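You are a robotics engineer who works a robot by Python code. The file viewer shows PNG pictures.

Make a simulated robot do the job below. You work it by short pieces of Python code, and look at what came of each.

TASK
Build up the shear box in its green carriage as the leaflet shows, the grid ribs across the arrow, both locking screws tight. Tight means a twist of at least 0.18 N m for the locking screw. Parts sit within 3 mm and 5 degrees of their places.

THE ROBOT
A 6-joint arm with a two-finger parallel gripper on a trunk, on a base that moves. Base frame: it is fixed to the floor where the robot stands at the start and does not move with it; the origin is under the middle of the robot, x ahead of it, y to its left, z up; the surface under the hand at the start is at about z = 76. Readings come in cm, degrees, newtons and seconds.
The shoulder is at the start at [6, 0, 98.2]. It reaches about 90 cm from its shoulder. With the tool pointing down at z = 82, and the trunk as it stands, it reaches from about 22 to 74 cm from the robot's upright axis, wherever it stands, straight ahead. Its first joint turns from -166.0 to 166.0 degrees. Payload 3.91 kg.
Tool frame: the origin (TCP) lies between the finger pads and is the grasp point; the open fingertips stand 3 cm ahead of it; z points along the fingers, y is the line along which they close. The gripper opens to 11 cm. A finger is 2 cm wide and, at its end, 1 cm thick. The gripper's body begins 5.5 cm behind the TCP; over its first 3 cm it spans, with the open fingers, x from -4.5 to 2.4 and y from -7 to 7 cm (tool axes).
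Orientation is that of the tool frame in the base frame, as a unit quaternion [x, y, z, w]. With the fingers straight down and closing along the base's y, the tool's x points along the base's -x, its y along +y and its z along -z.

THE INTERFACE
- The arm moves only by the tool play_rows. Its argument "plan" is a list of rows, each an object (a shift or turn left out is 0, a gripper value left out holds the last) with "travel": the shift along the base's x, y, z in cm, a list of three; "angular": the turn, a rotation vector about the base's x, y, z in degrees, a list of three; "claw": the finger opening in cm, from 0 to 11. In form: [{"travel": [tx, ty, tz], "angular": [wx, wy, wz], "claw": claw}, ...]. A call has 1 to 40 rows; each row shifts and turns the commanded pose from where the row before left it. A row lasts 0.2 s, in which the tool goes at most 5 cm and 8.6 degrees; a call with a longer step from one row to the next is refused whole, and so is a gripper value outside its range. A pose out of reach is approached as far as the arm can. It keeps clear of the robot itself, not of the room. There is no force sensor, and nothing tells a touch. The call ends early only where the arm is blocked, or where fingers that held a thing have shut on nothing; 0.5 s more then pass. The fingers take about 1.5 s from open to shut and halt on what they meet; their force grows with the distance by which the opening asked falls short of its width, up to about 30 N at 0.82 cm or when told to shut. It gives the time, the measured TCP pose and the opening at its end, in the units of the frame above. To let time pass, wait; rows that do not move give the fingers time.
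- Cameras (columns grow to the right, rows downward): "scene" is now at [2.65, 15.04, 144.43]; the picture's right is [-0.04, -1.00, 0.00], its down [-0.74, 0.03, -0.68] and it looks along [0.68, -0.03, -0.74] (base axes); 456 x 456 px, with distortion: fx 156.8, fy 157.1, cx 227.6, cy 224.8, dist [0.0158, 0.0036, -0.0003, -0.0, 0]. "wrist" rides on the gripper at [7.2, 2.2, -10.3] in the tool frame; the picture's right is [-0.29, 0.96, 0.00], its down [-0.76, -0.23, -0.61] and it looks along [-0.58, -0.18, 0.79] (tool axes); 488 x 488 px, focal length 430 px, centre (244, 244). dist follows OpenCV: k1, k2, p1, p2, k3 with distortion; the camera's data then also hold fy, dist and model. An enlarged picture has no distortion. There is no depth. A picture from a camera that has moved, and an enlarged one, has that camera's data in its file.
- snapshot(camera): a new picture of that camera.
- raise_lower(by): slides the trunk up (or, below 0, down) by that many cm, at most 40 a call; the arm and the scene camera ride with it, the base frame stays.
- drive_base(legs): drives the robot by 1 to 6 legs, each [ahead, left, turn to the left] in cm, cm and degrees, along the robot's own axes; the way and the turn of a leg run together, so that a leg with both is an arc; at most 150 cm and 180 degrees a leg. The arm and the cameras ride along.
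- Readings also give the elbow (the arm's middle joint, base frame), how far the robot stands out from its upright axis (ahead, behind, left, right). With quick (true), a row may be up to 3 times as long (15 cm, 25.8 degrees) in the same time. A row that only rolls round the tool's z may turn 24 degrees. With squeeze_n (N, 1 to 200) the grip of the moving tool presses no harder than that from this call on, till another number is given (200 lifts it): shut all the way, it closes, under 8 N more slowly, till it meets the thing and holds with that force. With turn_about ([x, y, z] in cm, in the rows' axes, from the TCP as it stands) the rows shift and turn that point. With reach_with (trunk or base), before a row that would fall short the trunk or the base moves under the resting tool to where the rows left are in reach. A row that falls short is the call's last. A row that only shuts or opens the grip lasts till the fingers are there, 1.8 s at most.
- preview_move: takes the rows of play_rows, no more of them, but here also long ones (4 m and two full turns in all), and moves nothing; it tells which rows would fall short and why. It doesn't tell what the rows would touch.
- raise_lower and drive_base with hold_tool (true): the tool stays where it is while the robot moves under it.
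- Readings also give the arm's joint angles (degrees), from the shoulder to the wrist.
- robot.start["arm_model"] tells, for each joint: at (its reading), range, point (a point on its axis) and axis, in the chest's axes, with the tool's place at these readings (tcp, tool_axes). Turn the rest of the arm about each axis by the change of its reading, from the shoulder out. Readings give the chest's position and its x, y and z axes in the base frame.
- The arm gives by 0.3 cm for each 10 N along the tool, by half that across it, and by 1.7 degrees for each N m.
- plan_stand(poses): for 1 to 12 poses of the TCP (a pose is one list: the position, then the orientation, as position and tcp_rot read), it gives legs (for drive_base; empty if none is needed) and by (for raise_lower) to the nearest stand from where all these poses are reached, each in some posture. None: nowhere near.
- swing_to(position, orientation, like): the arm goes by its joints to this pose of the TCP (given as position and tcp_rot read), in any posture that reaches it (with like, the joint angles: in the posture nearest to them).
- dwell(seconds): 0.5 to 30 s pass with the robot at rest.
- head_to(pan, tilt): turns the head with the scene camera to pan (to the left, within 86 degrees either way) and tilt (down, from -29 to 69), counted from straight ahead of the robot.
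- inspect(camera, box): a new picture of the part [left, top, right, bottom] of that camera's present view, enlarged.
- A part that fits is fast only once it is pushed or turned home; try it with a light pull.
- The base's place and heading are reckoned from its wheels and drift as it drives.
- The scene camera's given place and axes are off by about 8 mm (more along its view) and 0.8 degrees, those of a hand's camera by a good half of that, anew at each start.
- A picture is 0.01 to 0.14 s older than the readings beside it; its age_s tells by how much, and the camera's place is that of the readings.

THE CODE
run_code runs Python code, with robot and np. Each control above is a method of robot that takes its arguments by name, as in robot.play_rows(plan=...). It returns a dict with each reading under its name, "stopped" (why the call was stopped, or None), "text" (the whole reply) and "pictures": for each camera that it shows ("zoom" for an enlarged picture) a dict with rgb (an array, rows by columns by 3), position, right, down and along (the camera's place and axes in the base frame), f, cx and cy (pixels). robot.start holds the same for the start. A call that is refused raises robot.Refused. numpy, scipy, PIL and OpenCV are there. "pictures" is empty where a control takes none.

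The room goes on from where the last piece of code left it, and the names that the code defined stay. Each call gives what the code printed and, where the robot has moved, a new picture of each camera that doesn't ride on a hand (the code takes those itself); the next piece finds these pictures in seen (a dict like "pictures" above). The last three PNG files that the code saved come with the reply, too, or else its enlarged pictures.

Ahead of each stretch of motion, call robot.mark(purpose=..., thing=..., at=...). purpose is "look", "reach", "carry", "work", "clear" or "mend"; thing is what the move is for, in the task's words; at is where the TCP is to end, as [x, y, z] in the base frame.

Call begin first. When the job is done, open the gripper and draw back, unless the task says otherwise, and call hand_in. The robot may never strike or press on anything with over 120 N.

Request:
begin()

```text
The code runs in /workdir/runs/start0.
t: 0.0
position: [30.61, 25.48, 100.62]
tcp_rot: [0.0, 1.0, -0.001, 0.0]
width: 10.98
joint angles: [-45.8, 11.7, 0.0, 96.7, 0.0, 71.6, 45.8]
elbow: [9.19, 3.68, 134.73]
trunk travel left (down, up): [-42.2, 16.8]
robot x, y, heading: [0.13, -0.1, 0.1]
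stands out: [36.1, 29.6, 32.4, 29.6]
chest position: [-0.01, 0.15, 98.23]
chest axes: [[1.0, 0.0, -0.0002], [0.0, 1.0, -0.0009], [0.0002, 0.0009, 1.0]]
head pan, tilt: [-2.4, 47.5]
at 0 s; pictures: scene
```

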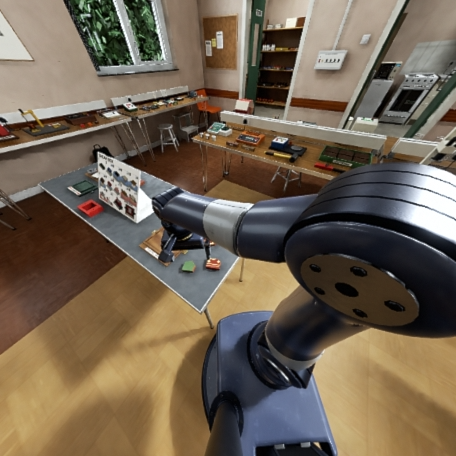

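```python
print(robot.start.keys())
print(robot.start['text'])
print(robot.start['arm_model'])
from PIL import Image
def save(p,name,scale=1):
    im=Image.fromarray(np.asarray(p['rgb']).astype(np.uint8))
    if scale!=1: im=im.resize((int(im.width*scale),int(im.height*scale)),Image.LANCZOS)
    im.save(name)
r=robot.inspect(camera='scene',box=[80,140,160,230]); save(r['pictures']['zoom'],'a.png',2)
print(r['text'], r['pictures']['zoom']['rgb'].shape)
r=robot.inspect(camera='scene',box=[125,195,235,305]); save(r['pictures']['zoom'],'b.png',2)
r=robot.snapshot(camera='wrist'); save(r['pictures']['wrist'],'c.png',2)
print({k:v for k,v in r['pictures']['wrist'].items() if k!='rgb'})
```

```text
dict_keys(['stopped', 'text', 't', 'position', 'tcp_rot', 'width', 'joint angles', 'elbow', 'trunk travel left (down, up)', 'robot x, y, heading', 'stands out', 'chest position', 'chest axes', 'head pan, tilt', 'pictures', 'arm_model'])
t: 0.0
position: [30.61, 25.48, 100.62]
tcp_rot: [0.0, 1.0, -0.001, 0.0]
width: 10.98
joint angles: [-45.8, 11.7, 0.0, 96.7, 0.0, 71.6, 45.8]
elbow: [9.19, 3.68, 134.73]
trunk travel left (down, up): [-42.2, 16.8]
robot x, y, heading: [0.13, -0.1, 0.1]
stands out: [36.1, 29.6, 32.4, 29.6]
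chest position: [-0.01, 0.15, 98.23]
chest axes: [[1.0, 0.0, -0.0002], [0.0, 1.0, -0.0009], [0.0002, 0.0009, 1.0]]
head pan, tilt: [-2.4, 47.5]
{'at': [-45.81, 11.65, 0.0, 96.74, -0.01, 71.6, 45.81], 'range': [[-164.0, 164.0], [-84.0, 118.0], [0.0, 0.0], [2.0, 152.0], [-164.0, 164.0], [-115.0, 115.0], [-172.0, 172.0]], 'point': [[5.99, -0.07, -16.55], [5.98, -0.09, 0.02], [7.52, 1.48, 10.71], [9.06, 3.04, 36.28], [15.51, 9.69, 30.04], [30.62, 25.24, 22.85], [30.63, 25.24, 15.85]], 'axis': [[0.0002, 0.0009, -1.0], [-0.717, 0.6971, 0.0005], [0.0, 0.0, 0.0], [-0.717, 0.6971, 0.0005], [0.6615, 0.6806, -0.3148], [-0.717, 0.6971, 0.0004], [0.0002, 0.0009, -1.0]], 'slides': [False, False, False, False, False, False, False], 'tcp': [30.63, 25.25, 2.35], 'tool_axes': [[-1.0, 0.0, -0.0002], [0.0, 1.0, 0.0009], [0.0002, 0.0009, -1.0]]}
5.12 times; it has an f, cx and cy of its own (456, 456, 3)
{'position': array([ 23.37,  27.64, 110.71]), 'right': array([ 0.2901,  0.957 , -0.0011]), 'down': array([ 0.7595, -0.2296,  0.6086]), 'along': array([ 0.5822, -0.1774, -0.7934]), 'f': 430.0, 'cx': 244.0, 'cy': 244.0, 'age_s': 0.015}
at 0 s; pictures: a.png, b.png, c.png
```

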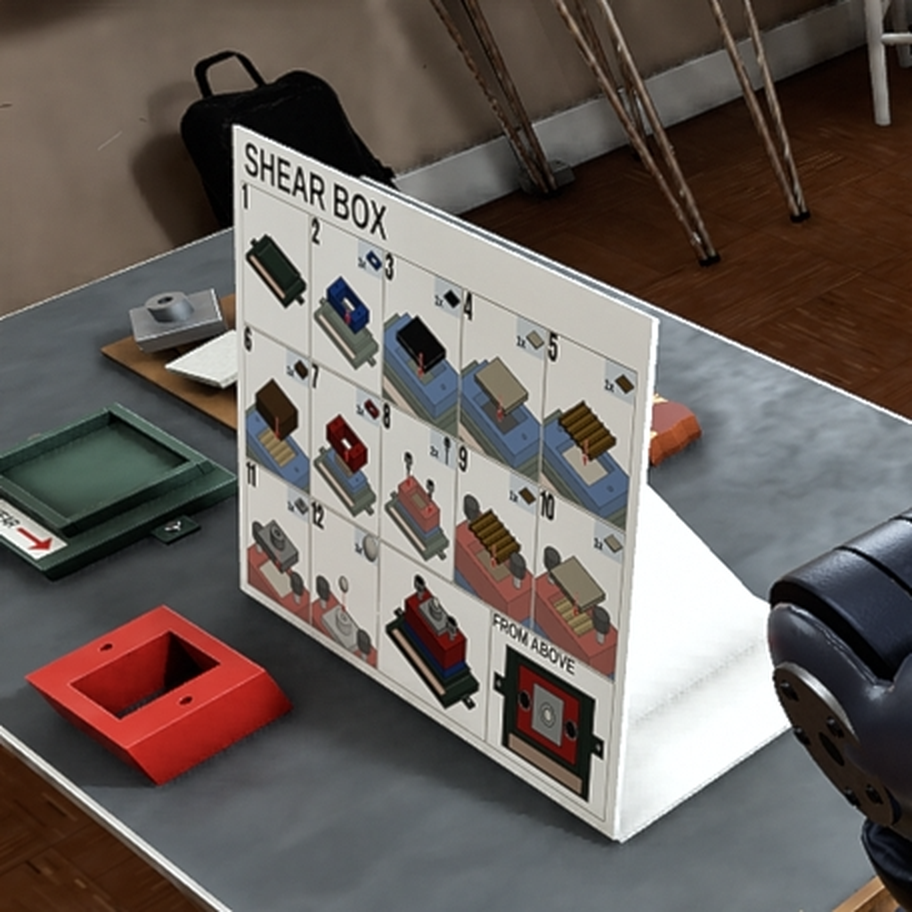

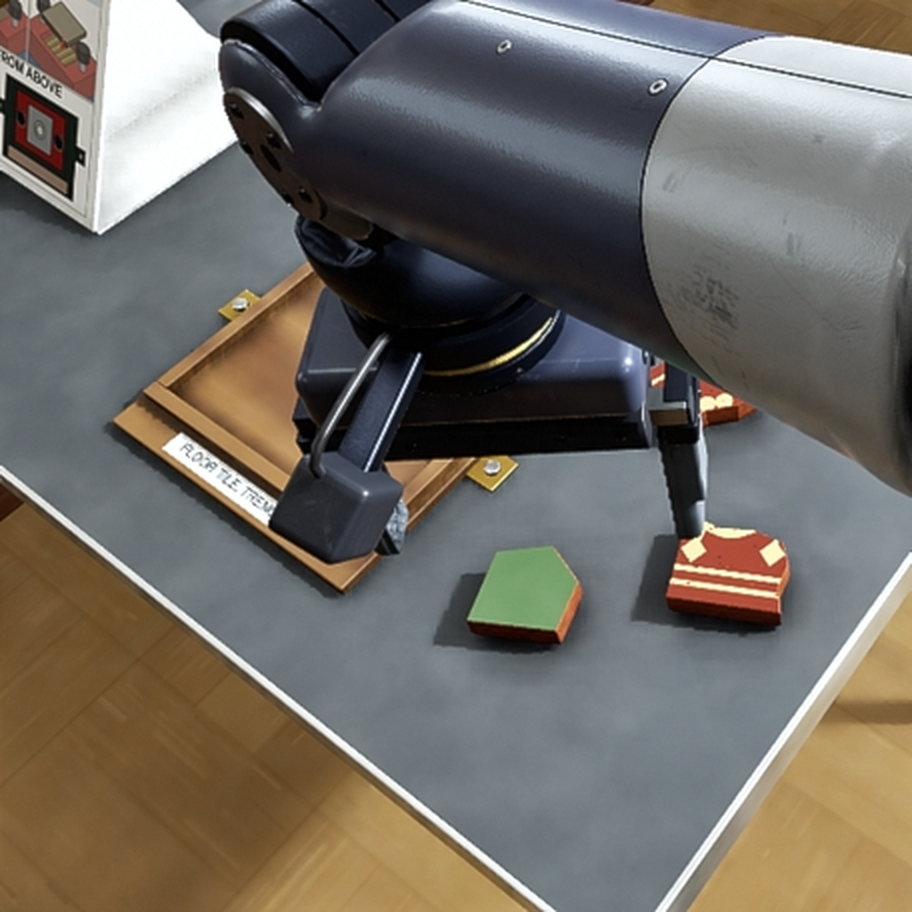

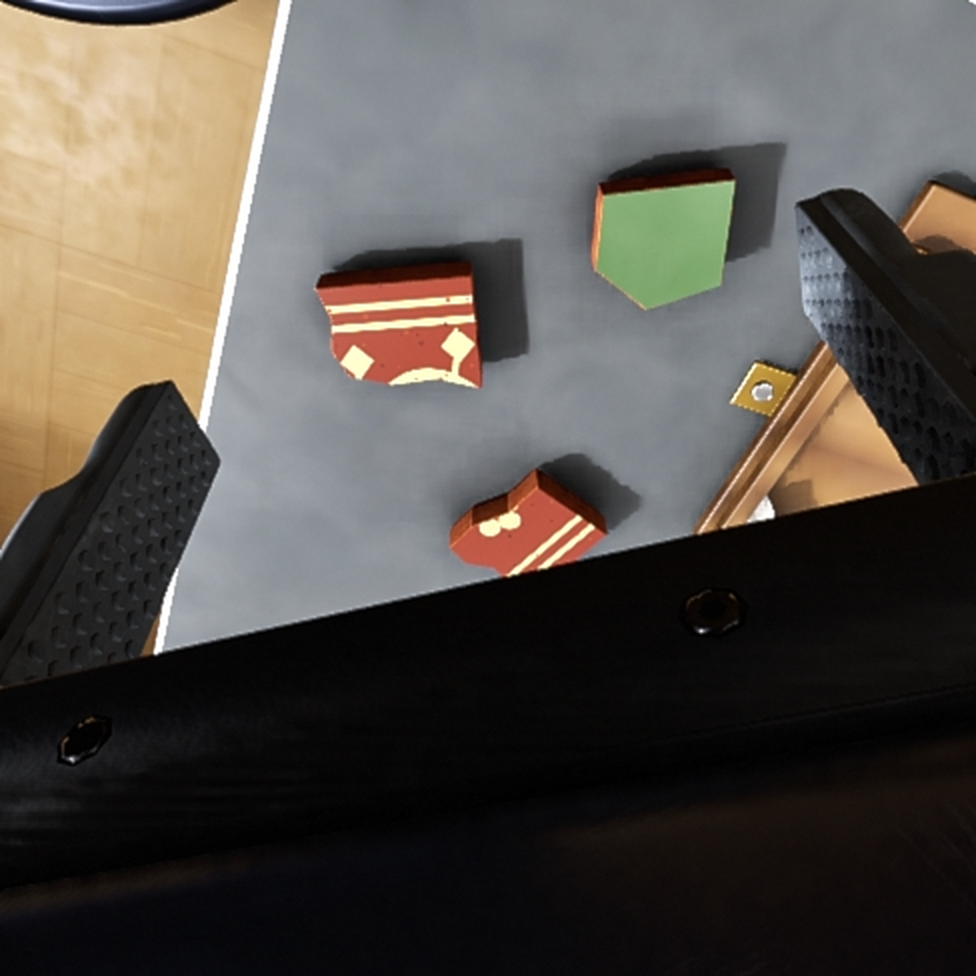

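```python
import cv2
def cam(p): return {k:(np.round(v,4) if isinstance(v,np.ndarray) else v) for k,v in p.items() if k!='rgb'}
def ray(p,u,v):
    if p.get('dist') is not None:
        K=np.array([[p['f'],0,p['cx']],[0,p.get('fy',p['f']),p['cy']],[0,0,1]])
        x,y=cv2.undistortPoints(np.array([[[u,v]]],float),K,np.array(p['dist'],float))[0,0]
    else:
        x=(u-p['cx'])/p['f'];y=(v-p['cy'])/p.get('fy',p['f'])
    d=np.array(p['along'])+x*np.array(p['right'])+y*np.array(p['down'])
    return np.array(p['position'],float),d/np.linalg.norm(d)
def onz(p,u,v,z):
    o,d=ray(p,u,v); return o+d*(z-o[2])/d[2]
def proj(p,P):
    q=np.asarray(P,float)-np.array(p['position']); 
    x=q@np.array(p['right']);y=q@np.array(p['down']);z=q@np.array(p['along'])
    return np.stack([p['cx']+p['f']*x/z,p['cy']+p.get('fy',p['f'])*y/z],-1)
S=robot.start['pictures']['scene'];print(cam(S))
for uv in [(201,312),(40,184),(243,256),(90,162),(88,210),(82,188),(99,199),(137,223)]:
    print(uv,onz(S,*uv,76))
r=robot.inspect(camera='scene',box=[30,140,120,230]); Z=r['pictures']['zoom'];save(Z,'a.png',2);print(cam(Z))
r=robot.inspect(camera='scene',box=[0,100,260,360]); save(r['pictures']['zoom'],'b.png',2)
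save(S,'c.png',2)
```

```text
{'position': array([  2.65,  15.04, 144.43]), 'right': array([-4.210e-02, -9.991e-01,  9.000e-04]), 'down': array([-0.7363,  0.0304, -0.676 ]), 'along': array([ 0.6754, -0.0291, -0.7369]), 'f': 156.8, 'cx': 227.6, 'cy': 224.8, 'fy': 157.1, 'dist': array([ 0.0158,  0.0036, -0.0003, -0.    ,  0.    ]), 'model': 'radial', 'age_s': 0.015}
(201, 312) [19.65410173 24.67129021 76.        ]
(40, 184) [112.30313344 150.53789247  76.        ]
(243, 256) [43.90706827  5.52352693 76.        ]
(90, 162) [147.67917381 133.97823355  76.        ]
(88, 210) [ 81.77134438 100.67860674  76.        ]
(82, 188) [106.46518692 118.0219302   76.        ]
(99, 199) [92.93920367 99.49625798 76.        ]
(137, 223) [69.02880635 66.10760391 76.        ]
{'position': array([  2.65,  15.04, 144.43]), 'right': array([-4.210e-02, -9.991e-01,  9.000e-04]), 'down': array([-0.7363,  0.0304, -0.676 ]), 'along': array([ 0.6754, -0.0291, -0.7369]), 'f': 807.2, 'cx': 994.0, 'cy': 429.4, 'age_s': 0.015}
at 0 s; pictures: a.png, b.png, c.png
```

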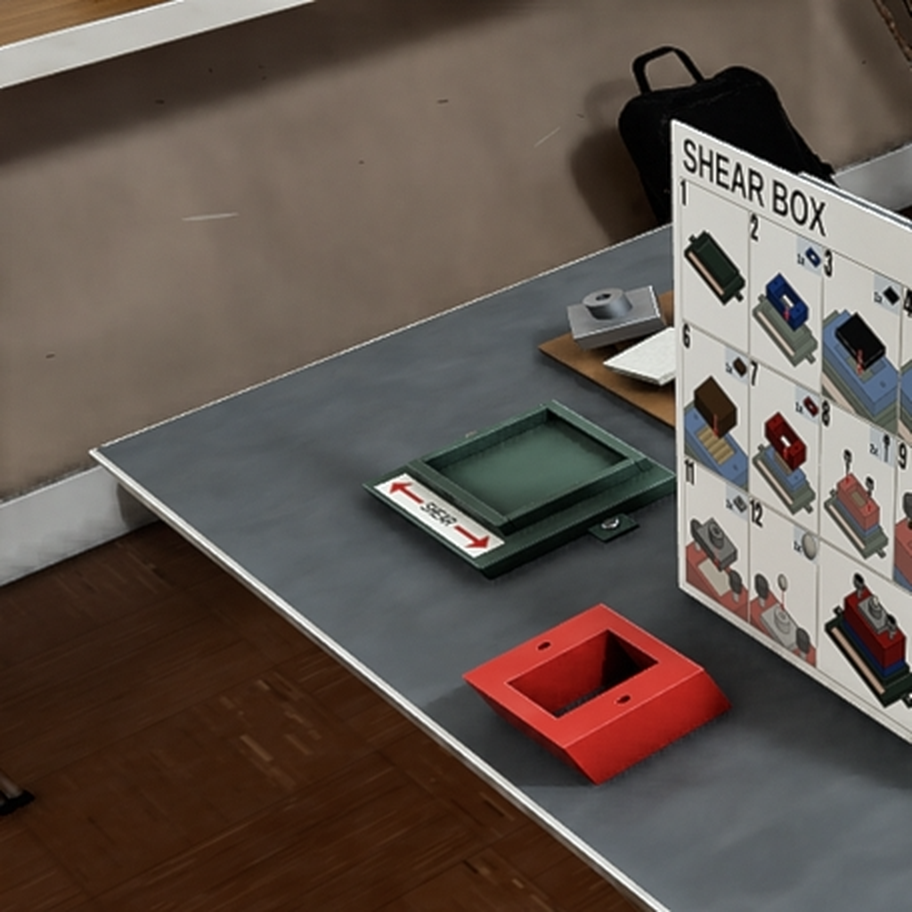

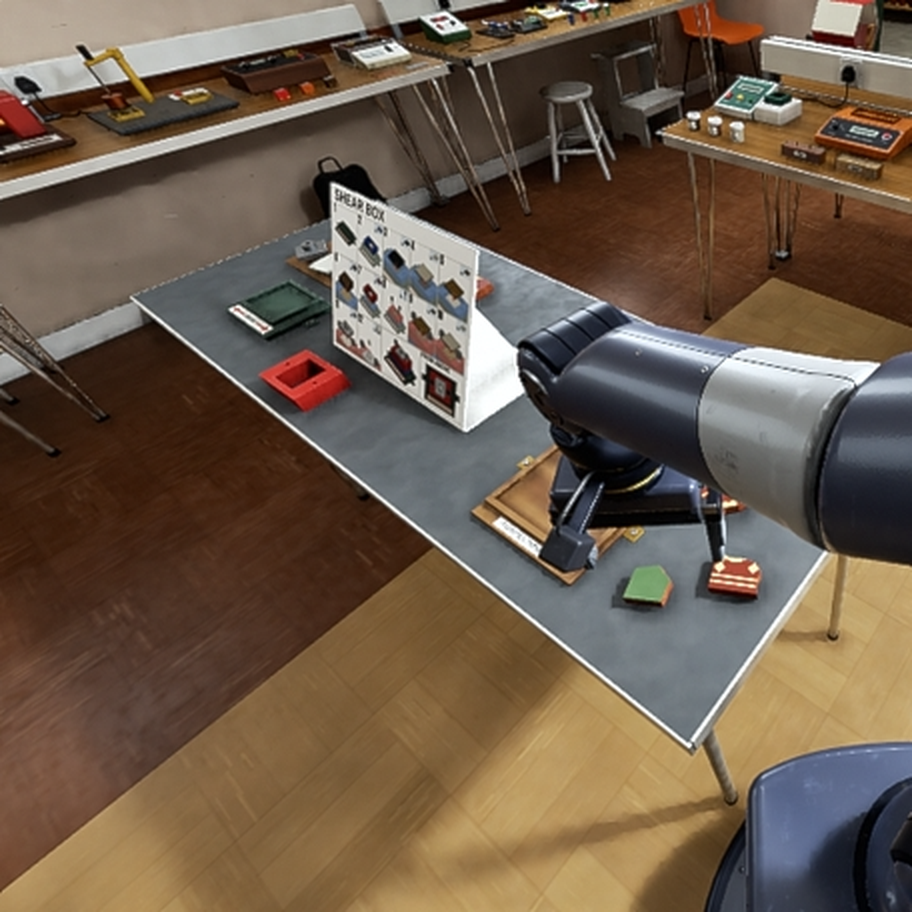

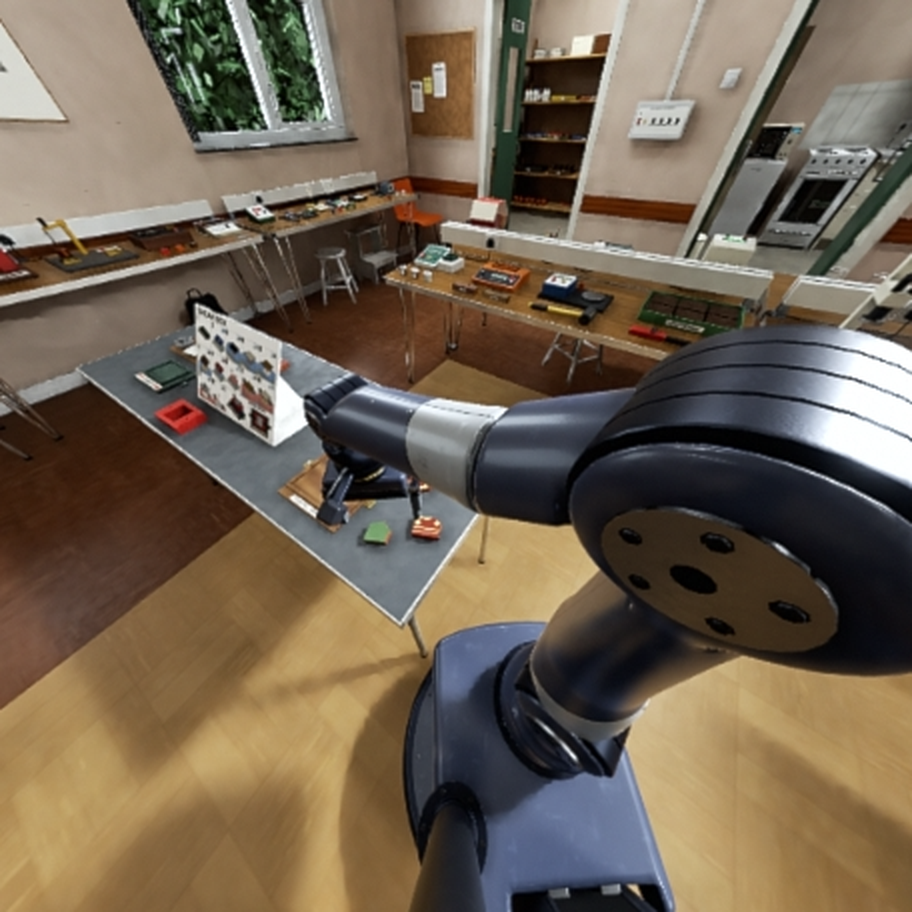

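```python
robot.mark(purpose='look',thing='way to the shear box',at=[30.6,25.5,100.6])
r=robot.head_to(pan=65,tilt=38)
print(r['text'])
S1=r['pictures']['scene'] if r['pictures'] else robot.snapshot(camera='scene')['pictures']['scene']
save(S1,'a.png',2);print(cam(S1))
```

```text
t: 1.8
position: [30.59, 25.47, 100.64]
tcp_rot: [0.0, 1.0, -0.001, 0.0]
width: 10.98
joint angles: [-45.8, 11.6, 0.0, 96.7, 0.0, 71.7, 45.9]
elbow: [9.19, 3.68, 134.73]
trunk travel left (down, up): [-42.2, 16.8]
robot x, y, heading: [0.13, -0.1, 0.1]
stands out: [36.1, 29.6, 32.4, 29.6]
chest position: [-0.02, 0.15, 98.23]
chest axes: [[1.0, 0.0, -0.0001], [0.0, 1.0, -0.0009], [0.0001, 0.0009, 1.0]]
head pan, tilt: [65.1, 38.1]
{'position': array([ -1.99,  23.98, 145.91]), 'right': array([ 9.069e-01, -4.213e-01,  3.000e-04]), 'down': array([-0.2599, -0.56  , -0.7867]), 'along': array([ 0.3316,  0.7134, -0.6174]), 'f': 156.8, 'cx': 227.6, 'cy': 224.8, 'fy': 157.1, 'dist': array([ 0.0158,  0.0036, -0.0003, -0.    ,  0.    ]), 'model': 'radial', 'age_s': 0.03}
at 2 s; pictures: scene, a.png
```

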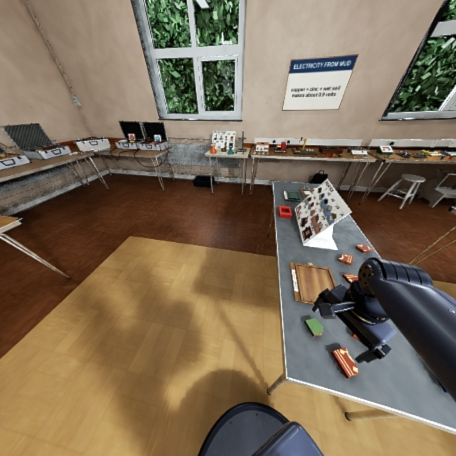

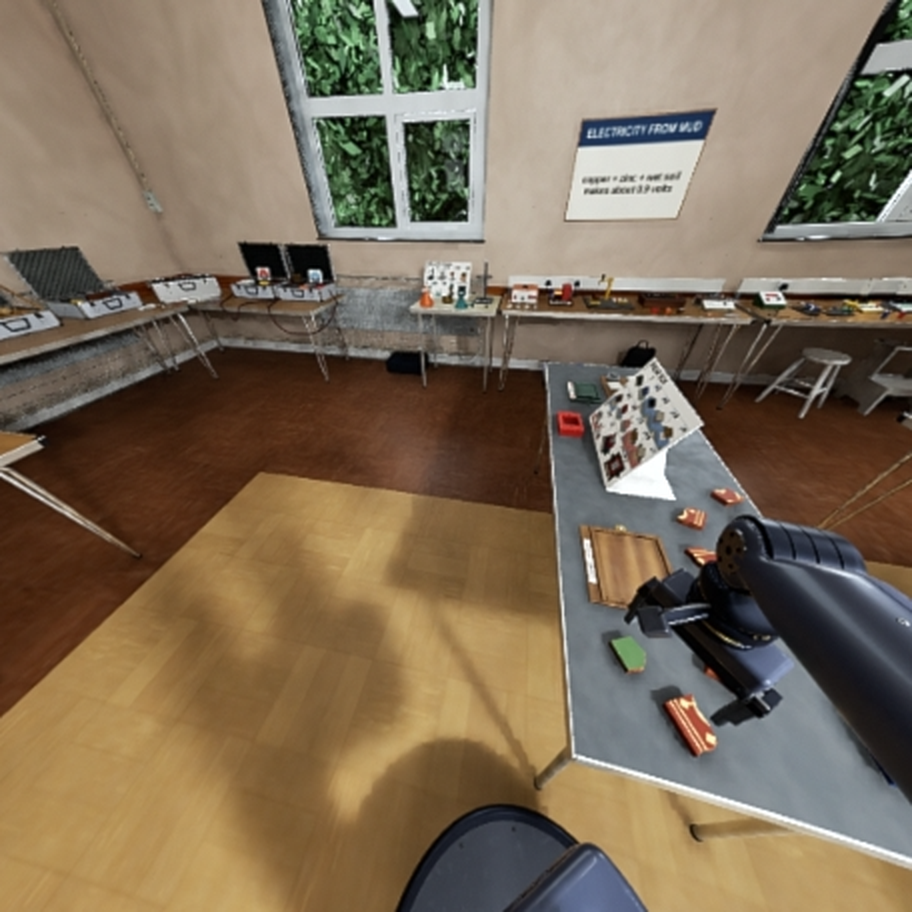

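```python
for uv,z in [((286.5,378.5),76),((272.5,181.5),76),((269,393),0),((348,416),0),((267.5,236),0),((456,431),76),((250,404),25)]:
    print(uv,onz(S1,*uv,z))
r=robot.inspect(camera='scene',box=[265,165,345,245]); Z1=r['pictures']['zoom'];save(Z1,'a.png',2);print(cam(Z1))
```

```text
(286.5, 378.5) [19.21730153 25.05100013 76.        ]
(272.5, 181.5) [113.39207456 154.17306561  76.        ]
(269, 393) [27.72943418 25.81589252  0.        ]
(348, 416) [64.12574204  0.13955809  0.        ]
(267.5, 236) [115.80387564 146.71558764   0.        ]
(456, 431) [52.97908456  0.49992324 76.        ]
(250, 404) [11.66704743 26.50878753 25.        ]
{'position': array([ -1.99,  23.98, 145.91]), 'right': array([ 9.069e-01, -4.213e-01,  3.000e-04]), 'down': array([-0.2599, -0.56  , -0.7867]), 'along': array([ 0.3316,  0.7134, -0.6174]), 'f': 898.1, 'cx': -211.6, 'cy': 340.5, 'age_s': 0.03}
at 2 s; pictures: a.png
```

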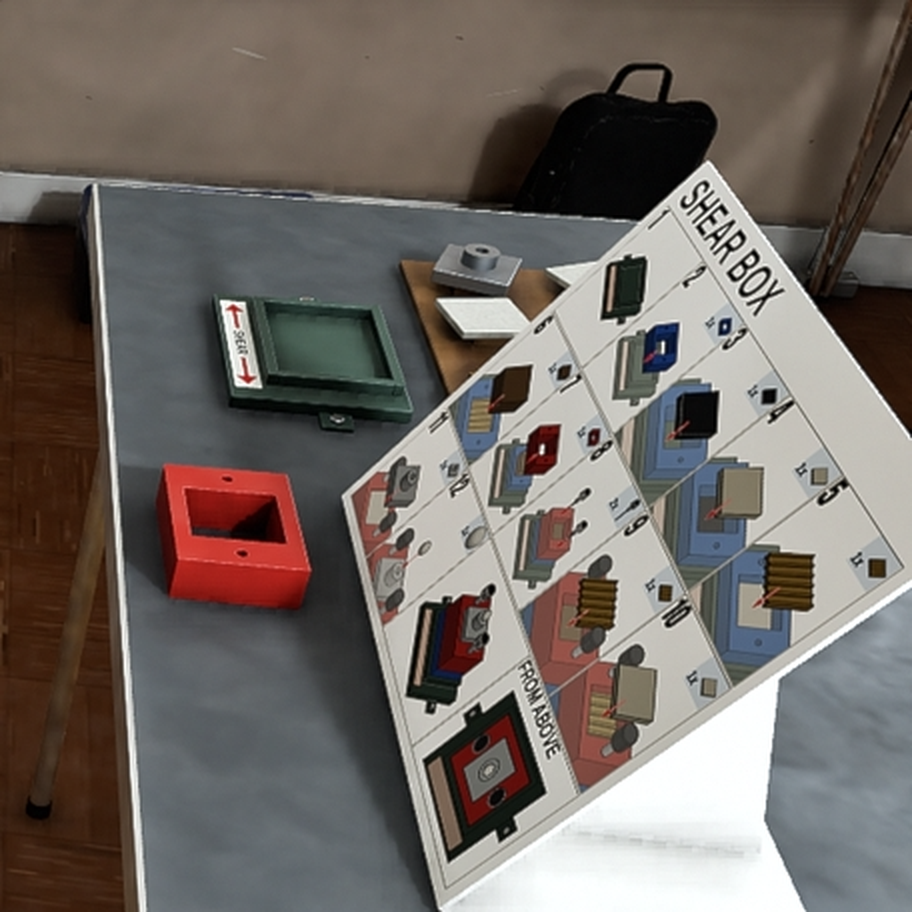

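```python
robot.mark(purpose='reach',thing='shear box station',at=[64,98,100.6])
r=robot.drive_base(legs=[[-32,23,-36.2],[0,80,0]])
print(r['text'])
```

```text
t: 8.2
position: [62.15, 101.3, 100.53]
tcp_rot: [0.298, 0.955, -0.001, -0.001]
width: 10.98
joint angles: [-45.8, 11.6, 0.0, 96.8, 0.0, 71.7, 45.8]
elbow: [31.4, 95.63, 134.54]
trunk travel left (down, up): [-42.2, 16.8]
robot x, y, heading: [22.5, 97.82, -34.7]
stands out: [36.1, 29.6, 32.4, 29.6]
chest position: [22.64, 97.98, 98.25]
chest axes: [[0.8223, -0.569, -0.0001], [0.569, 0.8223, -0.0007], [0.0005, 0.0005, 1.0]]
head pan, tilt: [65.1, 38.1]
at 8 s; pictures: scene
```

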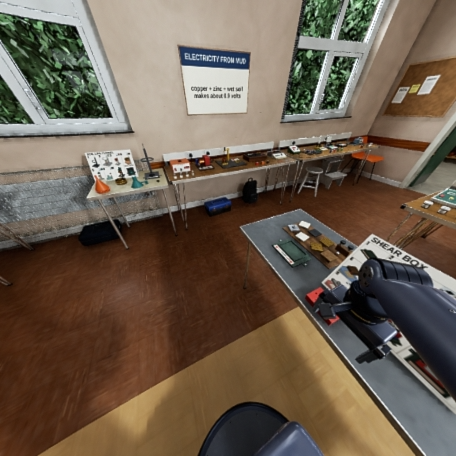

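```python
S2=seen['scene']
r=robot.inspect(camera='scene',box=[265,200,365,300]); Z2=r['pictures']['zoom'];save(Z2,'a.png',2);print(cam(Z2))
save(S2,'b.png',2)
```

```text
{'position': array([ 34.46, 118.68, 145.91]), 'right': array([ 5.061e-01, -8.624e-01,  2.000e-04]), 'down': array([-0.5322, -0.3125, -0.7868]), 'along': array([ 0.6787,  0.3982, -0.6172]), 'f': 718.5, 'cx': -167.8, 'cy': 113.3, 'age_s': 0.024}
at 8 s; pictures: a.png, b.png
```

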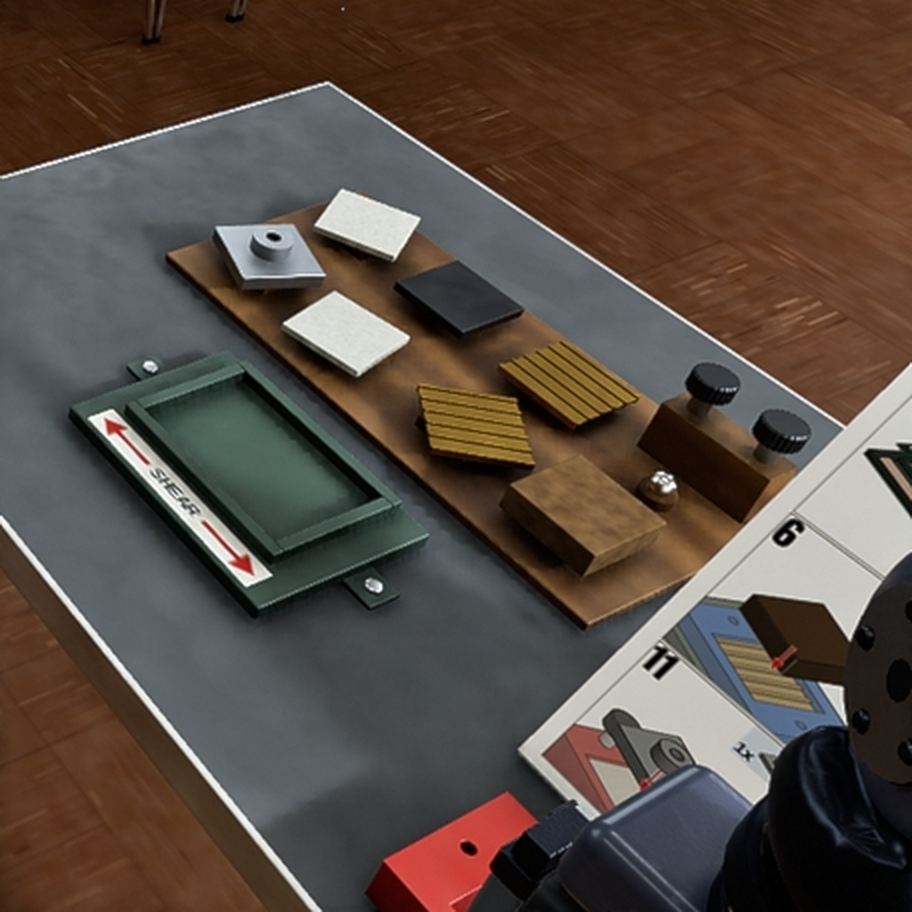

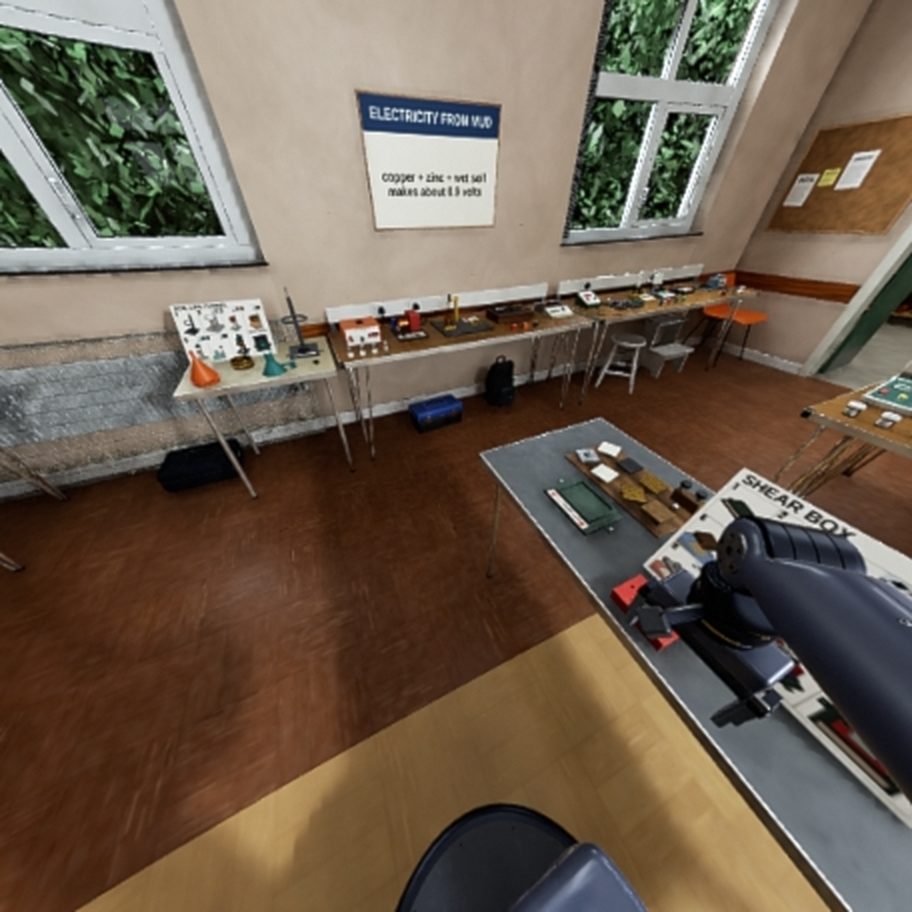

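```python
c_far=onz(S2,240,226.5,76); c_near=onz(S2,418,456,76); c_back=onz(Z2,328/2,82/2,76)
print(c_far,c_near,c_back)
e=(c_far-c_near);e/=np.linalg.norm(e);n=np.array([e[1],-e[0],0]);print(np.degrees(np.arctan2(n[1],n[0])))
def tf(P): q=np.array(P)-c_far; return np.round([q@n,q@e+160,P[2]],1)
for nm,uv,z in [('tray',(166,255),77),('tray',(585,625),77),('tray',(350,190),77),('car',(68,410),77.5),('car',(255,608),77.5),('car',(428,535),77.5),('screw',(712,378),83),('screw2',(782,425),83),('leaf',(520,750),76),('red',(512,793),80),('back',(328,82),76)]:
    print(nm,tf(onz(Z2,uv[0]/2,uv[1]/2,z)))
print(tf([22.5,97.82,0]))
```

```text
[114.11976373 155.17410317  76.        ] [56.11533001 77.49894058 76.        ] [159.99717115 122.75988034  76.        ]
-36.75077604164879
tray [ 25.8 146.1  77. ]
tray [ 26.4 109.4  77. ]
tray [ 44.7 147.1  77. ]
car [  8.9 134.9  77.5]
car [  9.4 117.4  77.5]
car [ 22.8 117.6  77.5]
screw [ 43.6 117.4  83. ]
screw2 [ 43.8 113.   83. ]
leaf [ 17.3 105.3  76. ]
red [ 11.7 102.4  80. ]
back [ 56.2 161.5  76. ]
[-39.1  59.2   0. ]
at 8 s; pictures: none, as the robot has not moved
```

```python
robot.mark(purpose='reach',thing='shear box station',at=[110,140,100.6])
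r=robot.drive_base(legs=[[15,61,-2]])
print(r['text'])
r=robot.head_to(pan=10,tilt=50)
S3=r['pictures']['scene'] if r['pictures'] else robot.snapshot(camera='scene')['pictures']['scene']
save(S3,'a.png',2)
W=robot.snapshot(camera='wrist')['pictures']['wrist'];save(W,'b.png',2)
```

```text
t: 11.7
position: [109.17, 140.81, 100.59]
tcp_rot: [0.307, 0.952, -0.002, 0.0]
width: 10.98
joint angles: [-45.8, 11.6, 0.0, 96.8, 0.0, 71.7, 45.8]
elbow: [78.59, 135.12, 134.61]
trunk travel left (down, up): [-42.2, 16.8]
robot x, y, heading: [69.26, 138.27, -35.7]
stands out: [36.1, 29.6, 32.4, 29.6]
chest position: [69.39, 138.06, 98.25]
chest axes: [[0.8117, -0.5841, -0.0001], [0.5841, 0.8117, -0.0007], [0.0005, 0.0005, 1.0]]
head pan, tilt: [65.1, 38.1]
at 13 s; pictures: scene, a.png, b.png
```

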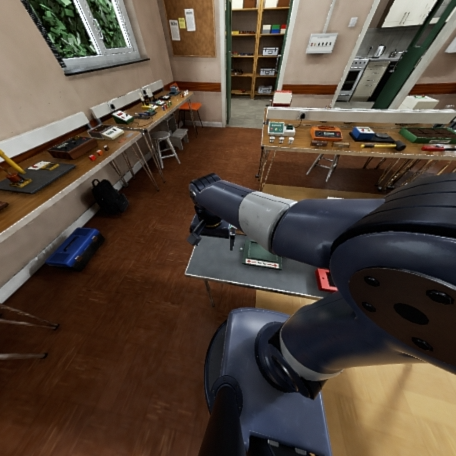

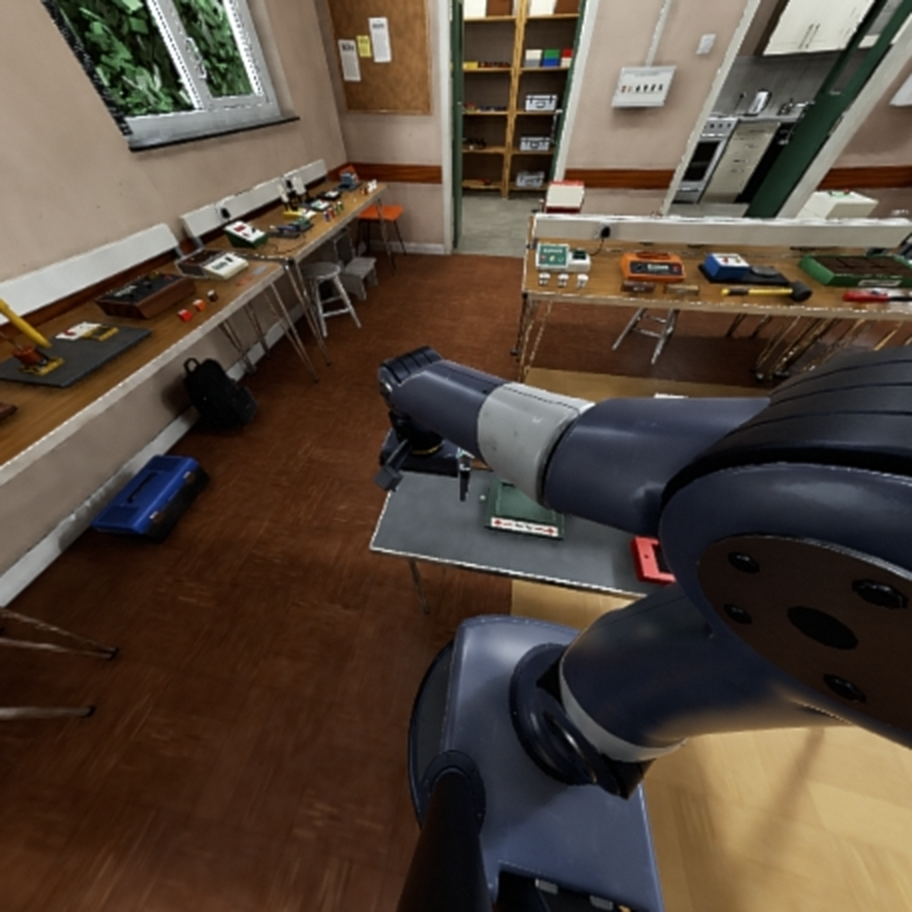

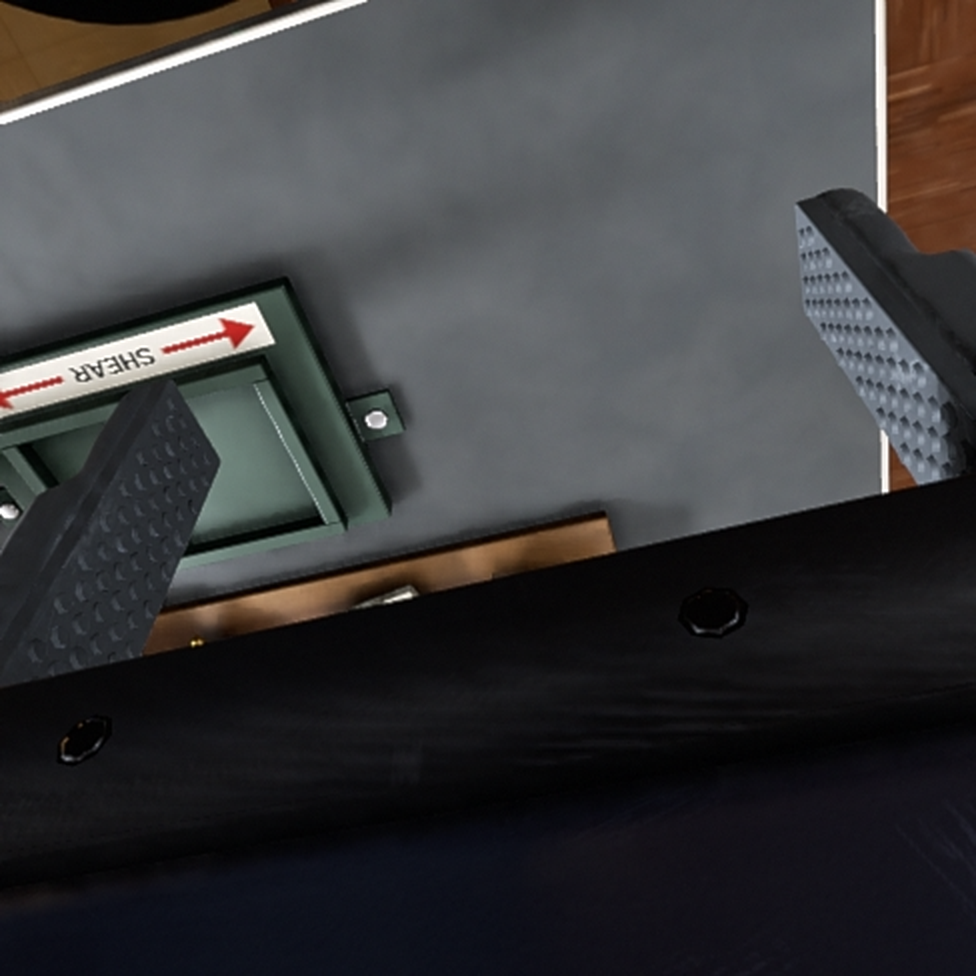

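```python
from scipy.spatial.transform import Rotation as Rot, Slerp
HEAD=-35.7; ORG=np.array([69.26,138.27,0]); RW=Rot.from_euler('z',HEAD,degrees=True)
def w2b(P): return RW.apply(np.array(P,float))+ORG
def b2w(P): return RW.inv().apply(np.array(P,float)-ORG)
R0=Rot.from_quat([0,1,0,0])
def ori(yaw): return Rot.from_euler('z',yaw,degrees=True)*R0   # in the work frame
def wcam(p):
    q=dict(p); q['position']=b2w(p['position'])
    for k in('right','down','along'): q[k]=RW.inv().apply(np.array(p[k],float))
    return q
ST={}
def upd(r):
    ST['r']=r; ST['p']=b2w(r['position']); ST['R']=RW.inv()*Rot.from_quat(r['tcp_rot']); ST['w']=r['width']
def show():
    e=(ST['R']*R0.inv()).as_euler('zyx',degrees=True)
    print('t',ST['r']['t'],'p',np.round(ST['p'],2),'yaw,ry,rx',np.round(e,2),'w',ST['w'],'stopped',ST['r']['stopped'],'J',ST['r']['joint angles'])
upd(r);show()
CMD={'p':ST['p'].copy(),'R':ST['R']}
def mark(purpose,thing,at): robot.mark(purpose=purpose,thing=thing,at=[float(x) for x in np.round(w2b(at),2)])
def rows_to(wps,p=None,R=None):
    # wps: list of dict(p,R|yaw,claw,v,w)
    p=CMD['p'].copy() if p is None else p; R=CMD['R'] if R is None else R
    rows=[]
    for w in wps:
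        p1=np.array(w.get('p',p),float); R1=w['R'] if 'R' in w else (ori(w['yaw']) if 'yaw' in w else R)
        rv=np.degrees((R1*R.inv()).as_rotvec()); d=p1-p
        k=int(max(1,w.get('n',1),np.ceil(np.linalg.norm(d)/w.get('v',4.0)),np.ceil(np.linalg.norm(rv)/w.get('w',8.0))))
        for i in range(k):
            row={'travel':[float(x) for x in RW.apply(d/k)],'angular':[float(x) for x in RW.apply(rv/k)]}
            if 'claw' in w: row['claw']=float(w['claw'])
            rows.append(row)
        p,R=p1,R1
    return rows,p,R
def go(*wps,**kw):
    rows,p,R=rows_to(wps)
    for i in range(0,len(rows),40):
        r=robot.play_rows(plan=rows[i:i+40],**kw); upd(r)
        if r['stopped']:
            print(r['text']); CMD['p']=ST['p'].copy();CMD['R']=ST['R'];show();return r
    CMD['p'],CMD['R']=p,R; show(); return r
def snap(c): return wcam(robot.snapshot(camera=c)['pictures'][c])
def zoom(c,box): return wcam(robot.inspect(camera=c,box=[int(round(b)) for b in box])['pictures']['zoom'])
mark('look','shear box parts and leaflet',[32,-12,101])
r=go(dict(p=[33,8,101],yaw=0),dict(p=[32,-12,101],yaw=0))
print(r['text'],r['pictures'].keys())
S4=snap('scene');save(S4,'a.png',2)
W=snap('wrist');save(W,'b.png',2)
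```

```text
t 13.3 p [ 30.93  25.4  100.57] yaw,ry,rx [-0.05 -0.07 -0.22] w 10.98 stopped None J [-45.8, 11.6, 0.0, 96.7, 0.0, 71.7, 45.9]
t 16.0 p [ 31.93 -12.36 101.05] yaw,ry,rx [-0.05  0.04  0.11] w 10.98 stopped None J [25.7, 0.6, 0.0, 107.2, 0.1, 72.3, -25.7]
t: 16.0
position: [87.98, 109.6, 101.05]
tcp_rot: [0.307, 0.952, 0.001, 0.0]
width: 10.98
joint angles: [25.7, 0.6, 0.0, 107.2, 0.1, 72.3, -25.7]
elbow: [73.19, 136.96, 134.88]
joints allow a turn about the tool's z of: [190.0, -140.0]
trunk travel left (down, up): [-42.2, 16.8]
robot x, y, heading: [69.25, 138.26, -35.7]
stands out: [36.8, 29.6, 29.6, 29.6]
chest position: [69.35, 138.02, 98.25]
chest axes: [[0.8117, -0.584, -0.0001], [0.584, 0.8117, -0.0003], [0.0002, 0.0002, 1.0]]
head pan, tilt: [10.0, 49.9] dict_keys([])
at 16 s; pictures: scene, a.png, b.png
```

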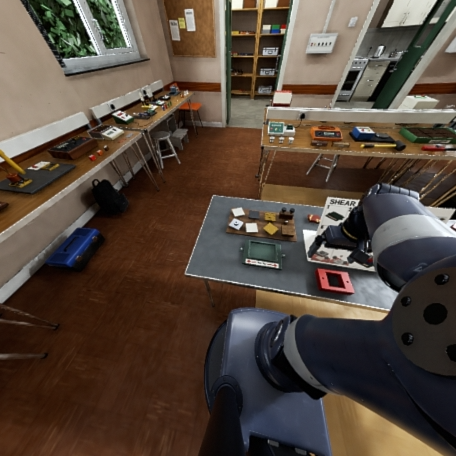

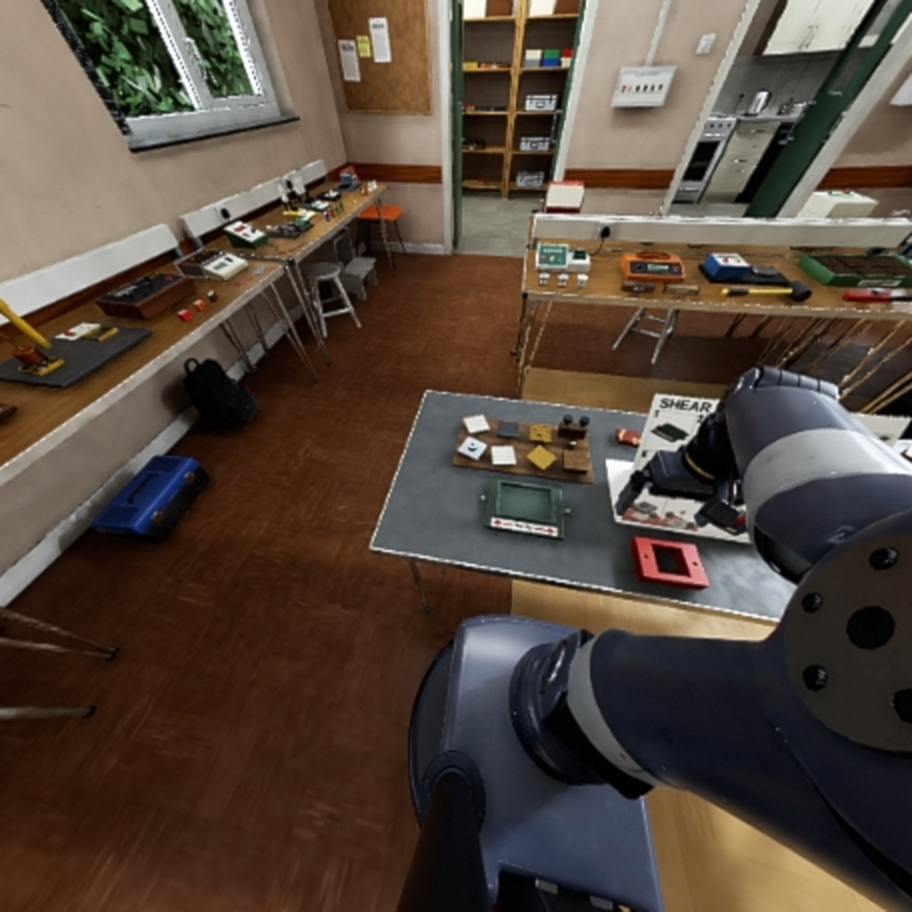

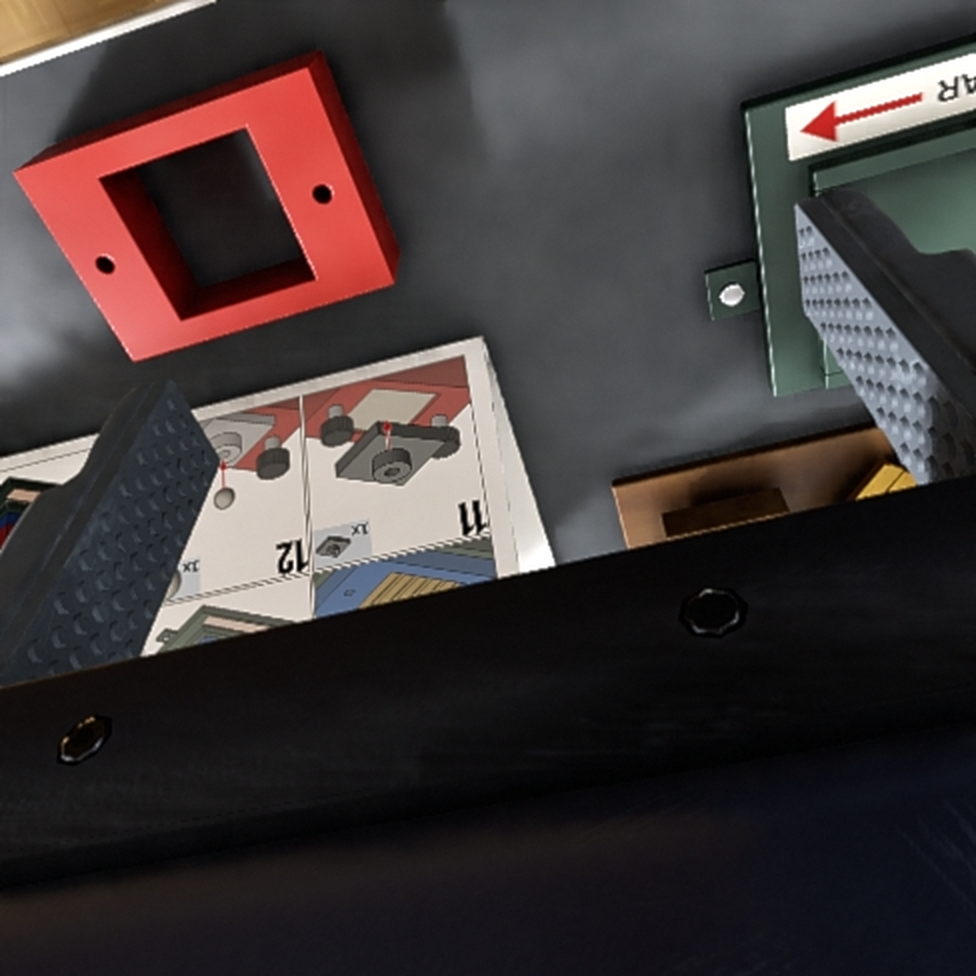

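```python
W_red0=W
Z4=zoom('scene',[220,195,300,275]);save(Z4,'a.png',2)
Z=zoom('scene',[260,100,400,200]);save(Z,'b.png',2)
Z=zoom('scene',[290,180,456,320]);save(Z,'c.png',2)
```

```text
at 16 s; pictures: a.png, b.png, c.png
```

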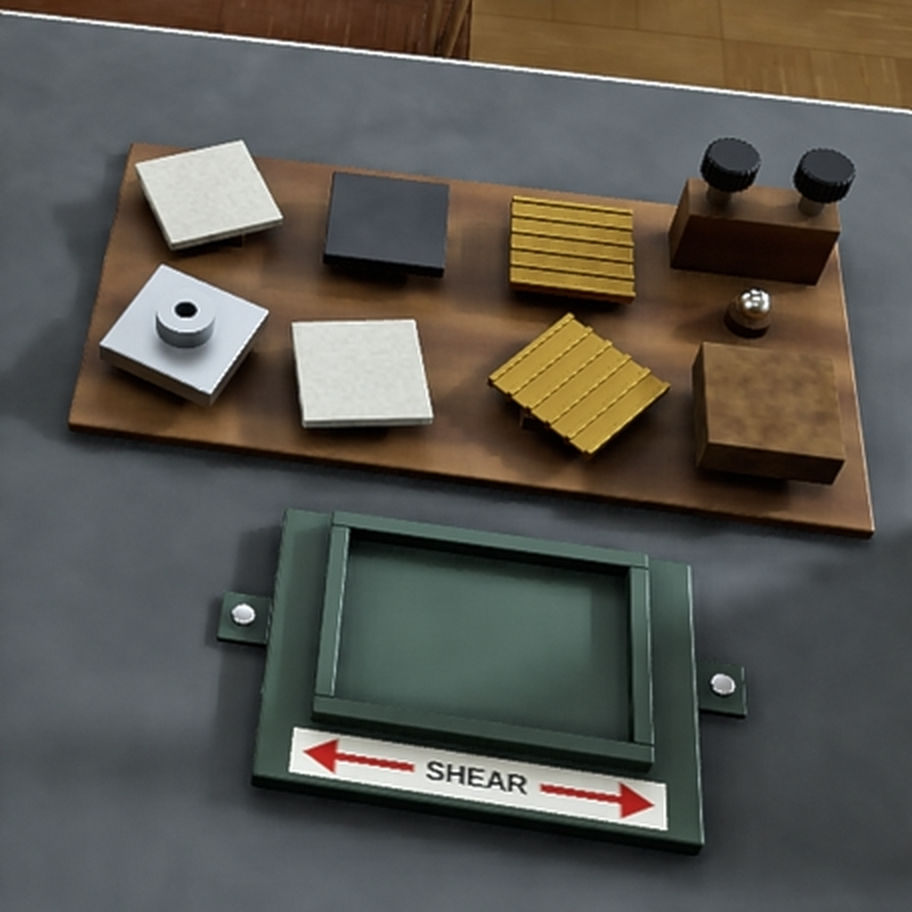

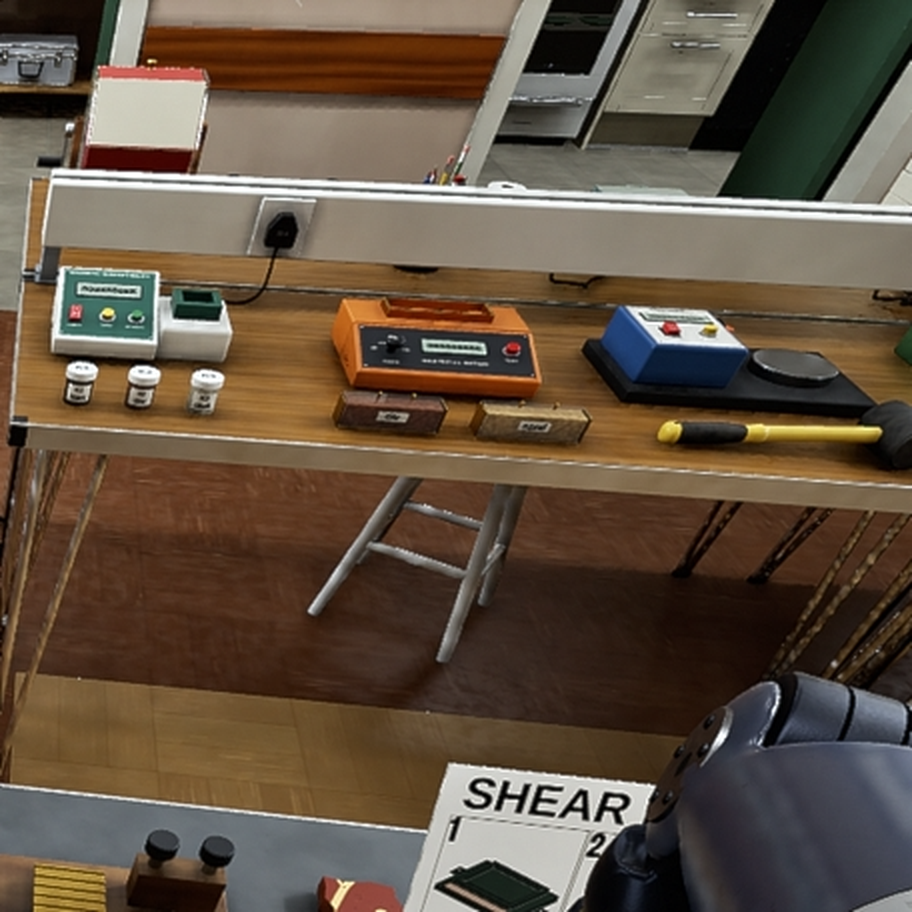

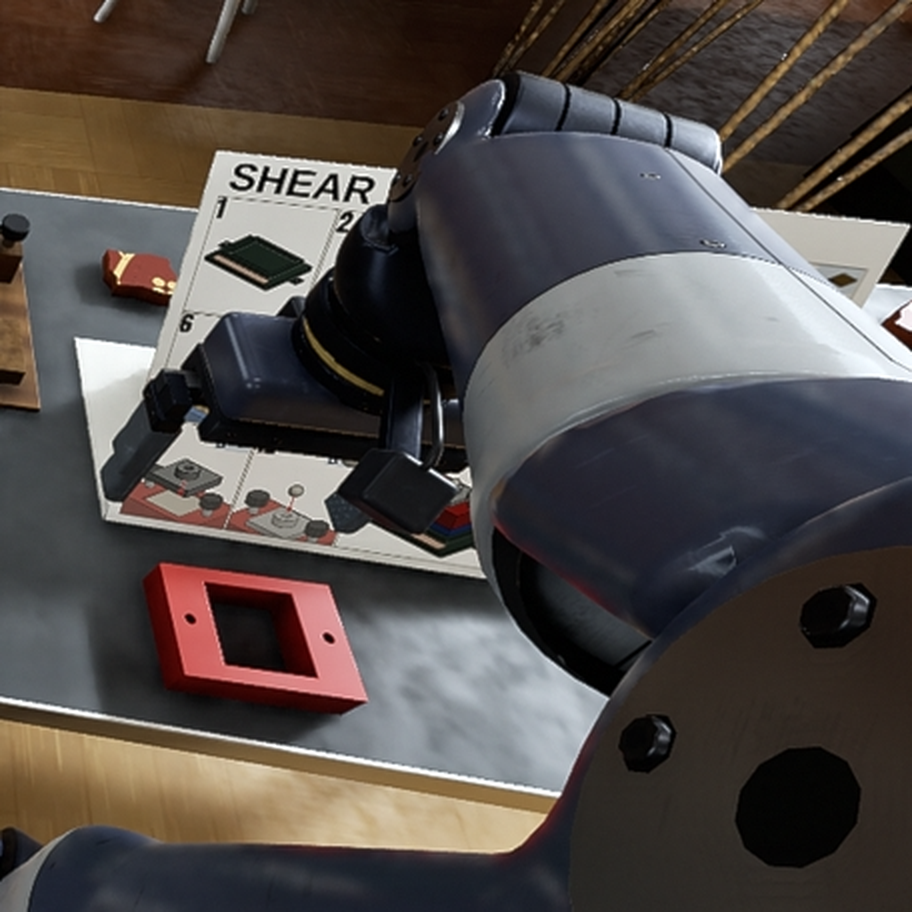

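```python
def crop(p,box,name,s=6):
    im=Image.fromarray(np.asarray(p['rgb']).astype(np.uint8)).crop(box);im=im.resize((im.width*s,im.height*s),Image.LANCZOS);im.save(name)
crop(S1,(356,330,456,430),'a.png',9)
crop(S,(130,160,290,290),'b.png',6)
print(tf(onz(S1,440,386,76)),b2w(onz(S1,440,386,76)))
print(tf(onz(S1,445,392,76)),tf(onz(S1,431,374,76)))
```

```text
[46.8  8.1 76. ] [  70.5872817  -112.78214953   76.        ]
[47.1  7.  76. ] [46.4 10.6 76. ]
at 16 s; pictures: a.png, b.png
```

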